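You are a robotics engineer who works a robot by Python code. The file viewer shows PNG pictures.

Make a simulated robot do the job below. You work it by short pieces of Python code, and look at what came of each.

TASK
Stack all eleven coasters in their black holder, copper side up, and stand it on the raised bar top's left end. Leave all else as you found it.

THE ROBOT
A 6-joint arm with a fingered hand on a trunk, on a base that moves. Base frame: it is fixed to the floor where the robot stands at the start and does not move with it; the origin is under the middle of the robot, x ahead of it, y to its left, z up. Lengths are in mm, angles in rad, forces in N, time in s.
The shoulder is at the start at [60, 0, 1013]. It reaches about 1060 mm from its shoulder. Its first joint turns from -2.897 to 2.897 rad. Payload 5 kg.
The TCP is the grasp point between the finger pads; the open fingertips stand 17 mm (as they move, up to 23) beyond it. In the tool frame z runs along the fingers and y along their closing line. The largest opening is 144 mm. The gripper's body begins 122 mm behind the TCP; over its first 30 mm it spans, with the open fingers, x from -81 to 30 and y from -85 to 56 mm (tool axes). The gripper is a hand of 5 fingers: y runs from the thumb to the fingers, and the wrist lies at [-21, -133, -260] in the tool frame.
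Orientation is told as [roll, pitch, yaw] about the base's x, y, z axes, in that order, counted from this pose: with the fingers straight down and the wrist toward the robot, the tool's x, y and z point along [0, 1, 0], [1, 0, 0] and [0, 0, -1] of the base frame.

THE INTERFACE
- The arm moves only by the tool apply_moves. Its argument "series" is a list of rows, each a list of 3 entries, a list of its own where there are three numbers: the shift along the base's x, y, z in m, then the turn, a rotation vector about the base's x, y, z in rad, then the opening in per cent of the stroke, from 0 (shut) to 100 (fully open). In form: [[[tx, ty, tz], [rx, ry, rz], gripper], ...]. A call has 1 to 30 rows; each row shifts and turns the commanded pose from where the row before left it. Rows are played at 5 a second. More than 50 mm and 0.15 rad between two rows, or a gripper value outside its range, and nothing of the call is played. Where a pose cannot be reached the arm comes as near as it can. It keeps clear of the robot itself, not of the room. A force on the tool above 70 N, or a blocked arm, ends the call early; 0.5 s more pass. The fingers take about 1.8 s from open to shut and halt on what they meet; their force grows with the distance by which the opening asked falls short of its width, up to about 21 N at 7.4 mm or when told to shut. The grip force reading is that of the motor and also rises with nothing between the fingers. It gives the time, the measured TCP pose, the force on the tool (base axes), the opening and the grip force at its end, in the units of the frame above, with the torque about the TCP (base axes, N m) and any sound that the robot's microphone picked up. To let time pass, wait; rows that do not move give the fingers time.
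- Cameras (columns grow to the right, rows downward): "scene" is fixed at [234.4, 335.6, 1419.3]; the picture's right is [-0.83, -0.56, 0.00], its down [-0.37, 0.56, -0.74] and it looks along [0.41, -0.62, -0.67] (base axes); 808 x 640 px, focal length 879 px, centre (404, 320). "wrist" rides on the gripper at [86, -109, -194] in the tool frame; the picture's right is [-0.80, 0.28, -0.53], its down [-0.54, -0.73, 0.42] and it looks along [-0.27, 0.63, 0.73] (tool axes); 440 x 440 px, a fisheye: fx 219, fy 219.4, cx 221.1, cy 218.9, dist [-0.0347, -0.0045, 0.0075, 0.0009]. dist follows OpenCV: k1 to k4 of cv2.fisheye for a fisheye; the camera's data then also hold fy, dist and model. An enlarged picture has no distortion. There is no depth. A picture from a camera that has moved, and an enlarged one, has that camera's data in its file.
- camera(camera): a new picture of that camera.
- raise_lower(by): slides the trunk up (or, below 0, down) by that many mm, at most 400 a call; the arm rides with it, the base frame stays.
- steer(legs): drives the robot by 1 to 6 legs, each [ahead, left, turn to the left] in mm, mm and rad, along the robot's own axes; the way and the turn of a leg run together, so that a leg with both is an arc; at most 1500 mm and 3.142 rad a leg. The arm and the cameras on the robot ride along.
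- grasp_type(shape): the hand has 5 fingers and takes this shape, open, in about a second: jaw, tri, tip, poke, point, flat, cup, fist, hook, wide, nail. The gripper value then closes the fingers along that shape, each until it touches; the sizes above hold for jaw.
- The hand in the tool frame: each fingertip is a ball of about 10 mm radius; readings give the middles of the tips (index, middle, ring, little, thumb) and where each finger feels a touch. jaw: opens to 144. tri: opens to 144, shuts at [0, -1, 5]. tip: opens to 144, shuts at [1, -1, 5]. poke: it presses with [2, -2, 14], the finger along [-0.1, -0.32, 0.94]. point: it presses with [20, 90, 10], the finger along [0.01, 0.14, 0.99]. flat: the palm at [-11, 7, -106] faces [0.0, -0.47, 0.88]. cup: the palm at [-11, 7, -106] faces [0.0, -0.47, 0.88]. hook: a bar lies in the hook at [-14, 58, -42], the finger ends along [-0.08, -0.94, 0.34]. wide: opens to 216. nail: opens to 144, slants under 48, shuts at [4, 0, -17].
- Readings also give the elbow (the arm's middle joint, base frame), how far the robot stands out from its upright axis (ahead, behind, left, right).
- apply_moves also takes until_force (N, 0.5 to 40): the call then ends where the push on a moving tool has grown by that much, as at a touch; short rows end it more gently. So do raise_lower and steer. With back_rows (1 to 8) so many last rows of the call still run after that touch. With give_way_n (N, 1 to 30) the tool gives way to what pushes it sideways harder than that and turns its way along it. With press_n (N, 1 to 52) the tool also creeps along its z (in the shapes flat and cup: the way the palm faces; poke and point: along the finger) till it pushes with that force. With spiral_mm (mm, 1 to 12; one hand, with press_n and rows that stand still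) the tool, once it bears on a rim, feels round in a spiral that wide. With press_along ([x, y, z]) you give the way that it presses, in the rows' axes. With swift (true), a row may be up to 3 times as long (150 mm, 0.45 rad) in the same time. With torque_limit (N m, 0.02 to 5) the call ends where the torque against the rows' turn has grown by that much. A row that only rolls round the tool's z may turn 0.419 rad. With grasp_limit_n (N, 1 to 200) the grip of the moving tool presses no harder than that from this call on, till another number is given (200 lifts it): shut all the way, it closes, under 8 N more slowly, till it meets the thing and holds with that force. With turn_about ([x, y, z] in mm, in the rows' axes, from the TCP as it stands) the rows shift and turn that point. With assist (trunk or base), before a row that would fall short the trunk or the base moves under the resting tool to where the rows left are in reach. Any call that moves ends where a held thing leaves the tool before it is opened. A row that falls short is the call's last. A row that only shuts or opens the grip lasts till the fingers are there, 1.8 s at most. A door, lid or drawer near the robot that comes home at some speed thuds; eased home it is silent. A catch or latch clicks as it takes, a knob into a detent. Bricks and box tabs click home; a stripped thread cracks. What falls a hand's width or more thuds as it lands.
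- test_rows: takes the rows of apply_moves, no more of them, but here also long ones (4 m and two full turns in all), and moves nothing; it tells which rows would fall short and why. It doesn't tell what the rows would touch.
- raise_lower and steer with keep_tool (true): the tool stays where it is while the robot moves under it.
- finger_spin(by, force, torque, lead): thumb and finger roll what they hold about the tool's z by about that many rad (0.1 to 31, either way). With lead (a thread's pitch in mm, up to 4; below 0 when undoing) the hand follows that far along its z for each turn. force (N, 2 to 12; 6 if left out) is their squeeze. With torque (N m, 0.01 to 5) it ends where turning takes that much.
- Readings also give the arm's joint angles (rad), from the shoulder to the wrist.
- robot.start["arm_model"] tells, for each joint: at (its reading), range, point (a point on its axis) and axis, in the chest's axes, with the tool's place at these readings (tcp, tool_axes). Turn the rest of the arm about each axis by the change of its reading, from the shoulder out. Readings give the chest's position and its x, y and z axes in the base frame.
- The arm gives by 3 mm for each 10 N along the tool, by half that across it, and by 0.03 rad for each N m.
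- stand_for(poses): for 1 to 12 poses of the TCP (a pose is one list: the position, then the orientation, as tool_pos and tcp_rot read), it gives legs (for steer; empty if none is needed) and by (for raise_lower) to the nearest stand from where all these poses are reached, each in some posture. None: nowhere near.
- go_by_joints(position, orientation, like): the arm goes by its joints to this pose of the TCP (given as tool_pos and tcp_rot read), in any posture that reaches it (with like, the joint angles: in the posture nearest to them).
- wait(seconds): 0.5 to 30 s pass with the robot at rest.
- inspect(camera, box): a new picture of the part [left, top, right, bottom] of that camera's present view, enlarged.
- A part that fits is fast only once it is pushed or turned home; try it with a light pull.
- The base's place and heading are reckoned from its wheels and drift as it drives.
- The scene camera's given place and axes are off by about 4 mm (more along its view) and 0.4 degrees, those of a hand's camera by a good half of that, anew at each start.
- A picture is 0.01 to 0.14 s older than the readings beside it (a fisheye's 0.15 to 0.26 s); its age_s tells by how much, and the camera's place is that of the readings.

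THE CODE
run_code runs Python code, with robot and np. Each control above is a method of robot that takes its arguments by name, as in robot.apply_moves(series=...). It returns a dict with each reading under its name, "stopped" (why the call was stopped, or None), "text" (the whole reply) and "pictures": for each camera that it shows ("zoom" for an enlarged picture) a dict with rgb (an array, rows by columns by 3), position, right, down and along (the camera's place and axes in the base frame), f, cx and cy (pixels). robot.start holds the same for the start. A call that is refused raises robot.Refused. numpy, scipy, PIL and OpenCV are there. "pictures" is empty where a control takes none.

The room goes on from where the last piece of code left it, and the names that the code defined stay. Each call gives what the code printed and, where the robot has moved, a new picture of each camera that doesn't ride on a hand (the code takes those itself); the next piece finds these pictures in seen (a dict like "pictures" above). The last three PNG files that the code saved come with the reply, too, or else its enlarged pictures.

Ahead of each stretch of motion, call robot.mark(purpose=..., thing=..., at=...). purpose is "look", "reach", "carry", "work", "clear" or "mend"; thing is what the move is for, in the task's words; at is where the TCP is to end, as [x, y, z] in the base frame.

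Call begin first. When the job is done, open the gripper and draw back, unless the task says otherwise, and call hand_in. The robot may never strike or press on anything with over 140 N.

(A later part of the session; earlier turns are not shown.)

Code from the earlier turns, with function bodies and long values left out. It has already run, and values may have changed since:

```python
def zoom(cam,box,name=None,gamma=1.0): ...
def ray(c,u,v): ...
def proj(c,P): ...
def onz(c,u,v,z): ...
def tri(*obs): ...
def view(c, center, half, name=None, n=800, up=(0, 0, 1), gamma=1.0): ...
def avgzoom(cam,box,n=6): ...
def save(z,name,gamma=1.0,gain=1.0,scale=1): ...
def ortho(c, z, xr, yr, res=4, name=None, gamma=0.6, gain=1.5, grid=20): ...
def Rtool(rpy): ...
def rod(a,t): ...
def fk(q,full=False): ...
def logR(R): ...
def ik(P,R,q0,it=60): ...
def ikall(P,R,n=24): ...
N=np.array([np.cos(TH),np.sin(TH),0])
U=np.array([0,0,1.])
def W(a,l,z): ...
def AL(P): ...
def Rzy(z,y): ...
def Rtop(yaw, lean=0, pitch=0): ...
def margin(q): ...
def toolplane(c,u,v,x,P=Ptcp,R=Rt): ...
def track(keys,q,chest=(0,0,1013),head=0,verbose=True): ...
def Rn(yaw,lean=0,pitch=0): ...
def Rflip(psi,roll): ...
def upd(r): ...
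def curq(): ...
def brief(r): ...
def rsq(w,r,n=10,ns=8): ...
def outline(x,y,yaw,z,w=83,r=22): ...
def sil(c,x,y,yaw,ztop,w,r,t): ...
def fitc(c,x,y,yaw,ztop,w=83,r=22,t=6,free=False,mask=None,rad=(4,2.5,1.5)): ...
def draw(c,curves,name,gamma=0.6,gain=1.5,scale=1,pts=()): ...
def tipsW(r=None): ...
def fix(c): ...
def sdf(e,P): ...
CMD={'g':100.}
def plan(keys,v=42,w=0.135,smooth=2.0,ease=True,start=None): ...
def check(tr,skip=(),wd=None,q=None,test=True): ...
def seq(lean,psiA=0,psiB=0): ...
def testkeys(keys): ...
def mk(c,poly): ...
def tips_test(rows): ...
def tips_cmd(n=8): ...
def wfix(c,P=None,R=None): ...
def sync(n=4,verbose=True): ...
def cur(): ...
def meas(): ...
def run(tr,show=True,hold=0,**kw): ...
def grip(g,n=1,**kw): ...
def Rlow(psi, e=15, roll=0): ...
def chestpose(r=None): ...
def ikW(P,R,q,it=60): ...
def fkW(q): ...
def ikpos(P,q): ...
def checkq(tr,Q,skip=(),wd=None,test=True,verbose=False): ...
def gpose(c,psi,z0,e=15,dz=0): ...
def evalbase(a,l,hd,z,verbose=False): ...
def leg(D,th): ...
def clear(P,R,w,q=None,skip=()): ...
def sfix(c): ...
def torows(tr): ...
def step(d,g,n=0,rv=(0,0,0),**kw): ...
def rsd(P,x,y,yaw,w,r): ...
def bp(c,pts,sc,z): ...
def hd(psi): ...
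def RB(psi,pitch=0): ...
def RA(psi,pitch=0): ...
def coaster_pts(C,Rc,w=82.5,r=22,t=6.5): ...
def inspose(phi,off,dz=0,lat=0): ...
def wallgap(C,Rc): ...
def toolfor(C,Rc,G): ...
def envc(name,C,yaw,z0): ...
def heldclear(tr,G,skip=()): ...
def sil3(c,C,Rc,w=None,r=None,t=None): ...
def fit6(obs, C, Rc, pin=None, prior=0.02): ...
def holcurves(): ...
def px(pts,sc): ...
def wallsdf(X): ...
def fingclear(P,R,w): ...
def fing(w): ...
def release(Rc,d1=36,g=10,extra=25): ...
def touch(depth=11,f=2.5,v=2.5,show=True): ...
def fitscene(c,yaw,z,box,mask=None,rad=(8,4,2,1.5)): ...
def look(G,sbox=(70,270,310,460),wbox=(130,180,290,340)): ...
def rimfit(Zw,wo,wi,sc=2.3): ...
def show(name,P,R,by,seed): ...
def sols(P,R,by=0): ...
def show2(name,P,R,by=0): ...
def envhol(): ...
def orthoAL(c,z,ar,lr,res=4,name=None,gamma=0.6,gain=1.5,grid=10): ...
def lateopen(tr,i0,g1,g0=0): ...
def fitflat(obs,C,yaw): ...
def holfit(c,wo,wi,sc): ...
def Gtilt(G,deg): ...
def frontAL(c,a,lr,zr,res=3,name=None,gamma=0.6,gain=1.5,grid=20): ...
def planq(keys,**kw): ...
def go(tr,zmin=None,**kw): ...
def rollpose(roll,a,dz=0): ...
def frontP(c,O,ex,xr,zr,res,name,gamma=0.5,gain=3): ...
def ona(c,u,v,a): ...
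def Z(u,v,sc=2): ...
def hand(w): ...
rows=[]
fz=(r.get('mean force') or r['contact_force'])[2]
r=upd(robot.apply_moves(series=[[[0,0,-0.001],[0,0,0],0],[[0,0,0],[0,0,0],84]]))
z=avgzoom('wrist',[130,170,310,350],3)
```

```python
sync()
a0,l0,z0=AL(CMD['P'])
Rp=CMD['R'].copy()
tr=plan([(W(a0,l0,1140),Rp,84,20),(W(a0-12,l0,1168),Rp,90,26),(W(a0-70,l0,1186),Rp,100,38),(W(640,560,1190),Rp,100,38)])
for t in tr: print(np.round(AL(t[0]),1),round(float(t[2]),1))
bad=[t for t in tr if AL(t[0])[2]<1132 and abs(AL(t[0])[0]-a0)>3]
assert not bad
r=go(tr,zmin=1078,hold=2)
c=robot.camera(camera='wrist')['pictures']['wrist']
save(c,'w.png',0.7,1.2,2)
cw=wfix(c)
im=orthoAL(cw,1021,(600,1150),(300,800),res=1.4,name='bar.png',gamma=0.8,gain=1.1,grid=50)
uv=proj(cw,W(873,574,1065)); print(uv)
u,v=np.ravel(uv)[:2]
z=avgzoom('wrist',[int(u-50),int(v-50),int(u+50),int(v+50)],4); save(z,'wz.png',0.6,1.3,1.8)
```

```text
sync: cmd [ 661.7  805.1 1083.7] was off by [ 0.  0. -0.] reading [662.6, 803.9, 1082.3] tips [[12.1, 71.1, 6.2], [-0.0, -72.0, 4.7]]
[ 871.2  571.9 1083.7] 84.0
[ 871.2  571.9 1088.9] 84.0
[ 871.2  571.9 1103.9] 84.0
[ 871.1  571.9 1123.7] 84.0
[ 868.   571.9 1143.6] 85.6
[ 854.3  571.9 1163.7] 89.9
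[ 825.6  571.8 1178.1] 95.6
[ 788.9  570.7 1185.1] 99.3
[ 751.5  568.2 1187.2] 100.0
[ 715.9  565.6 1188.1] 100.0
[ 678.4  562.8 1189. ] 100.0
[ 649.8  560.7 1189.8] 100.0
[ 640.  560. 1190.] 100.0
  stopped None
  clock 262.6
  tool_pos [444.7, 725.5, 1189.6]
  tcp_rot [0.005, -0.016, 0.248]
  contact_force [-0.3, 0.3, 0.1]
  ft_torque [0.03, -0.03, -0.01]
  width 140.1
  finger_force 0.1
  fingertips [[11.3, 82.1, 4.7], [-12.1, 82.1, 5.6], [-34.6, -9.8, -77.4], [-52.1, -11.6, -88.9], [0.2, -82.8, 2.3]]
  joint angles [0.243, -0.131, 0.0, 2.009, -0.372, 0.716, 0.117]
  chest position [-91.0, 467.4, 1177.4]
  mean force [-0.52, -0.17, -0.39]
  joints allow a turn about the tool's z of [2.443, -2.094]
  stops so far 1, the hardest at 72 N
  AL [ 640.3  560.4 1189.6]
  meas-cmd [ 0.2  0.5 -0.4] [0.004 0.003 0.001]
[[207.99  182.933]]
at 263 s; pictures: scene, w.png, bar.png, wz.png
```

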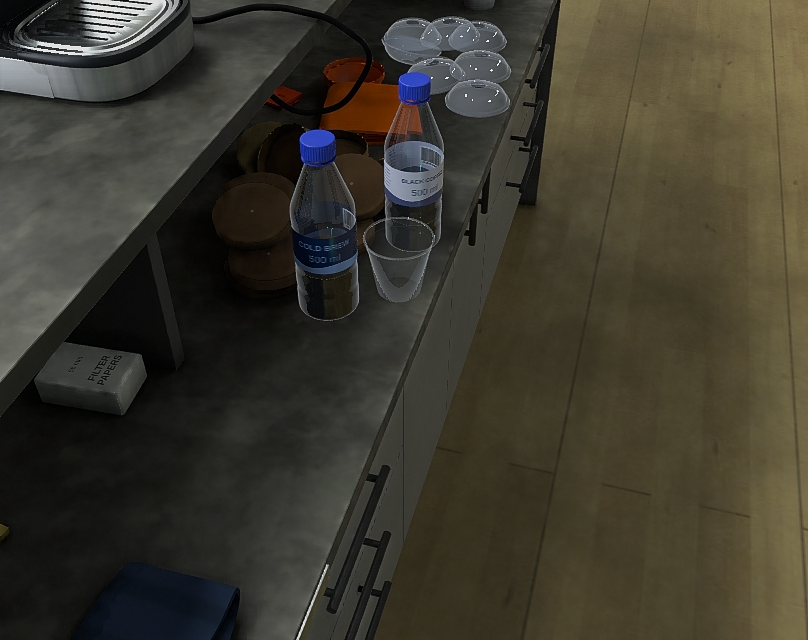

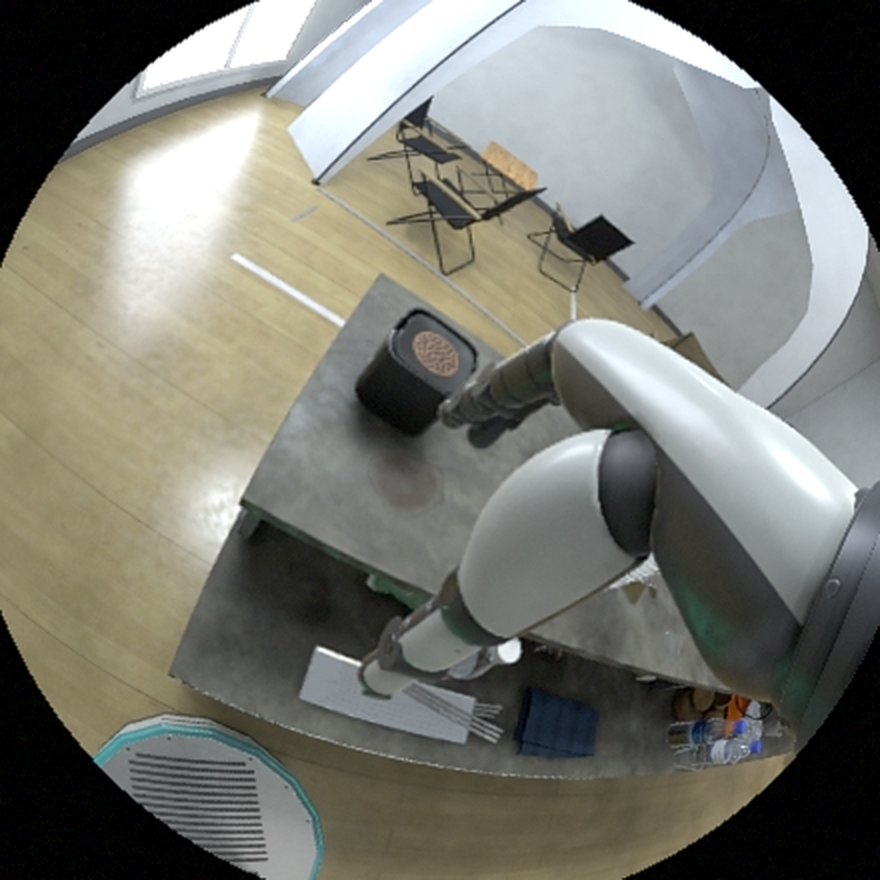

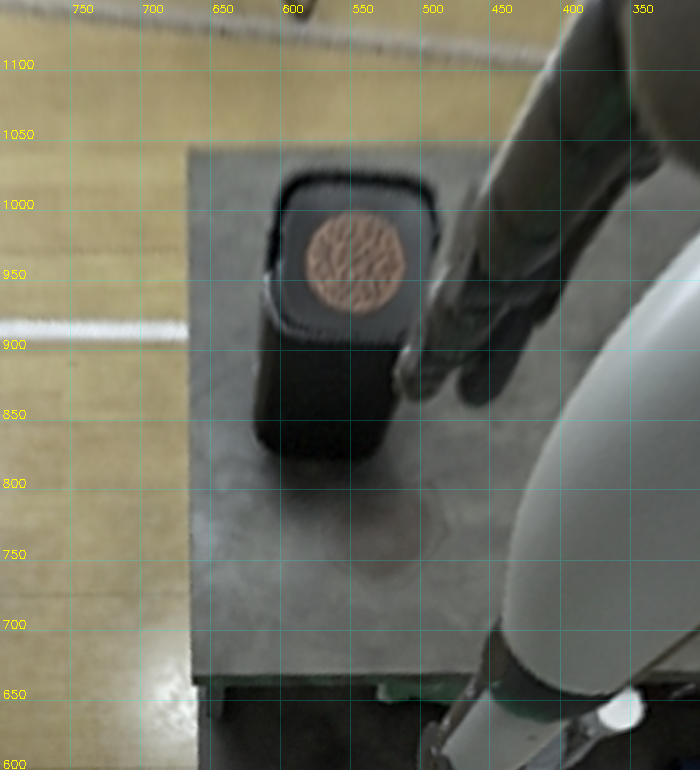

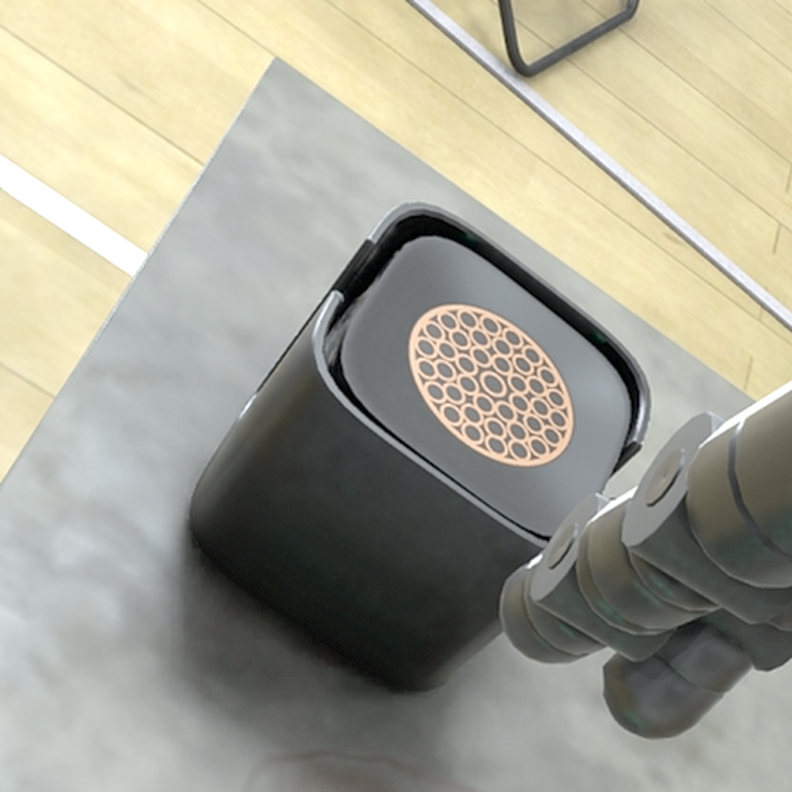

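```python
from PIL import Image
s0=robot.start['pictures']['scene']['rgb']; s1=robot.camera(camera='scene')['pictures']['scene']['rgb']
both=np.concatenate([s0,s1],1).astype(float)/255
Image.fromarray((np.clip(both**0.7*1.1,0,1)*255).astype(np.uint8)).save('cmp.png')
```

```text
at 263 s; pictures: cmp.png
```

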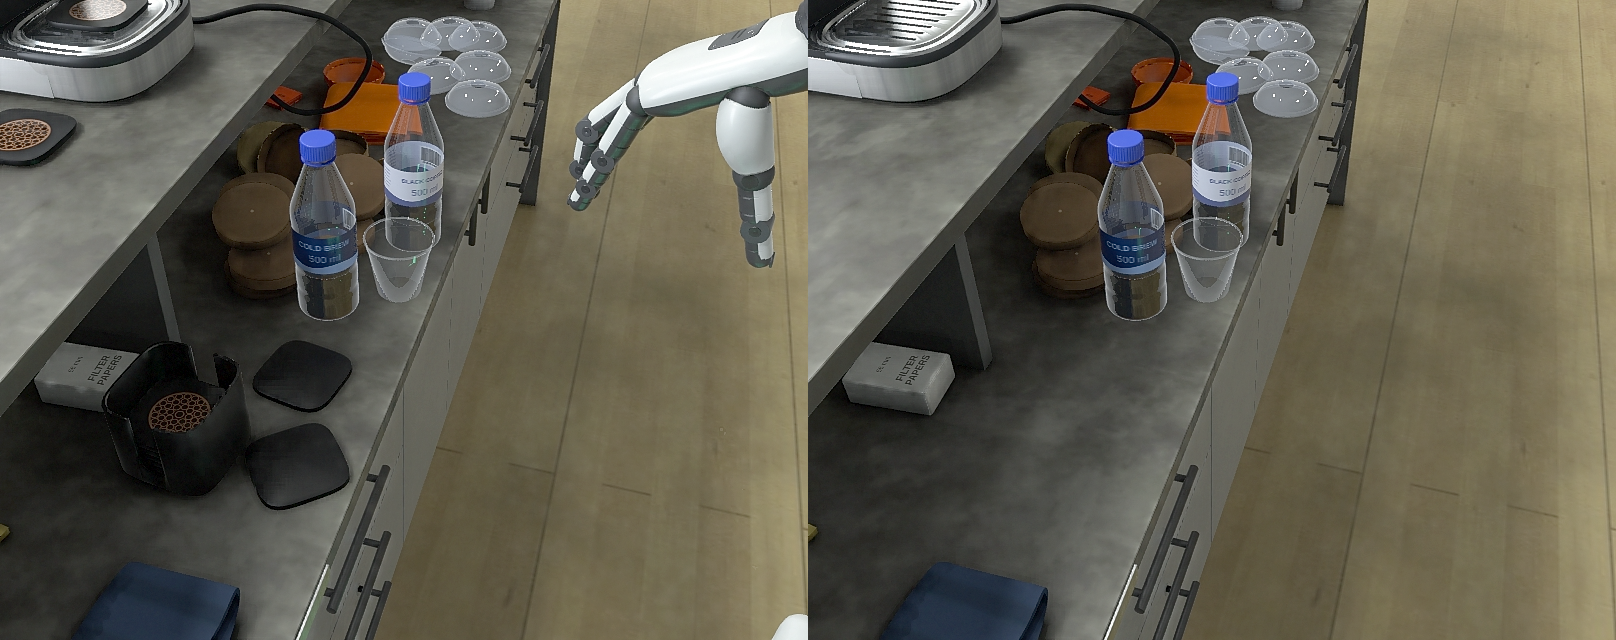

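Request:
hand_in()

```text
Handed in.
```

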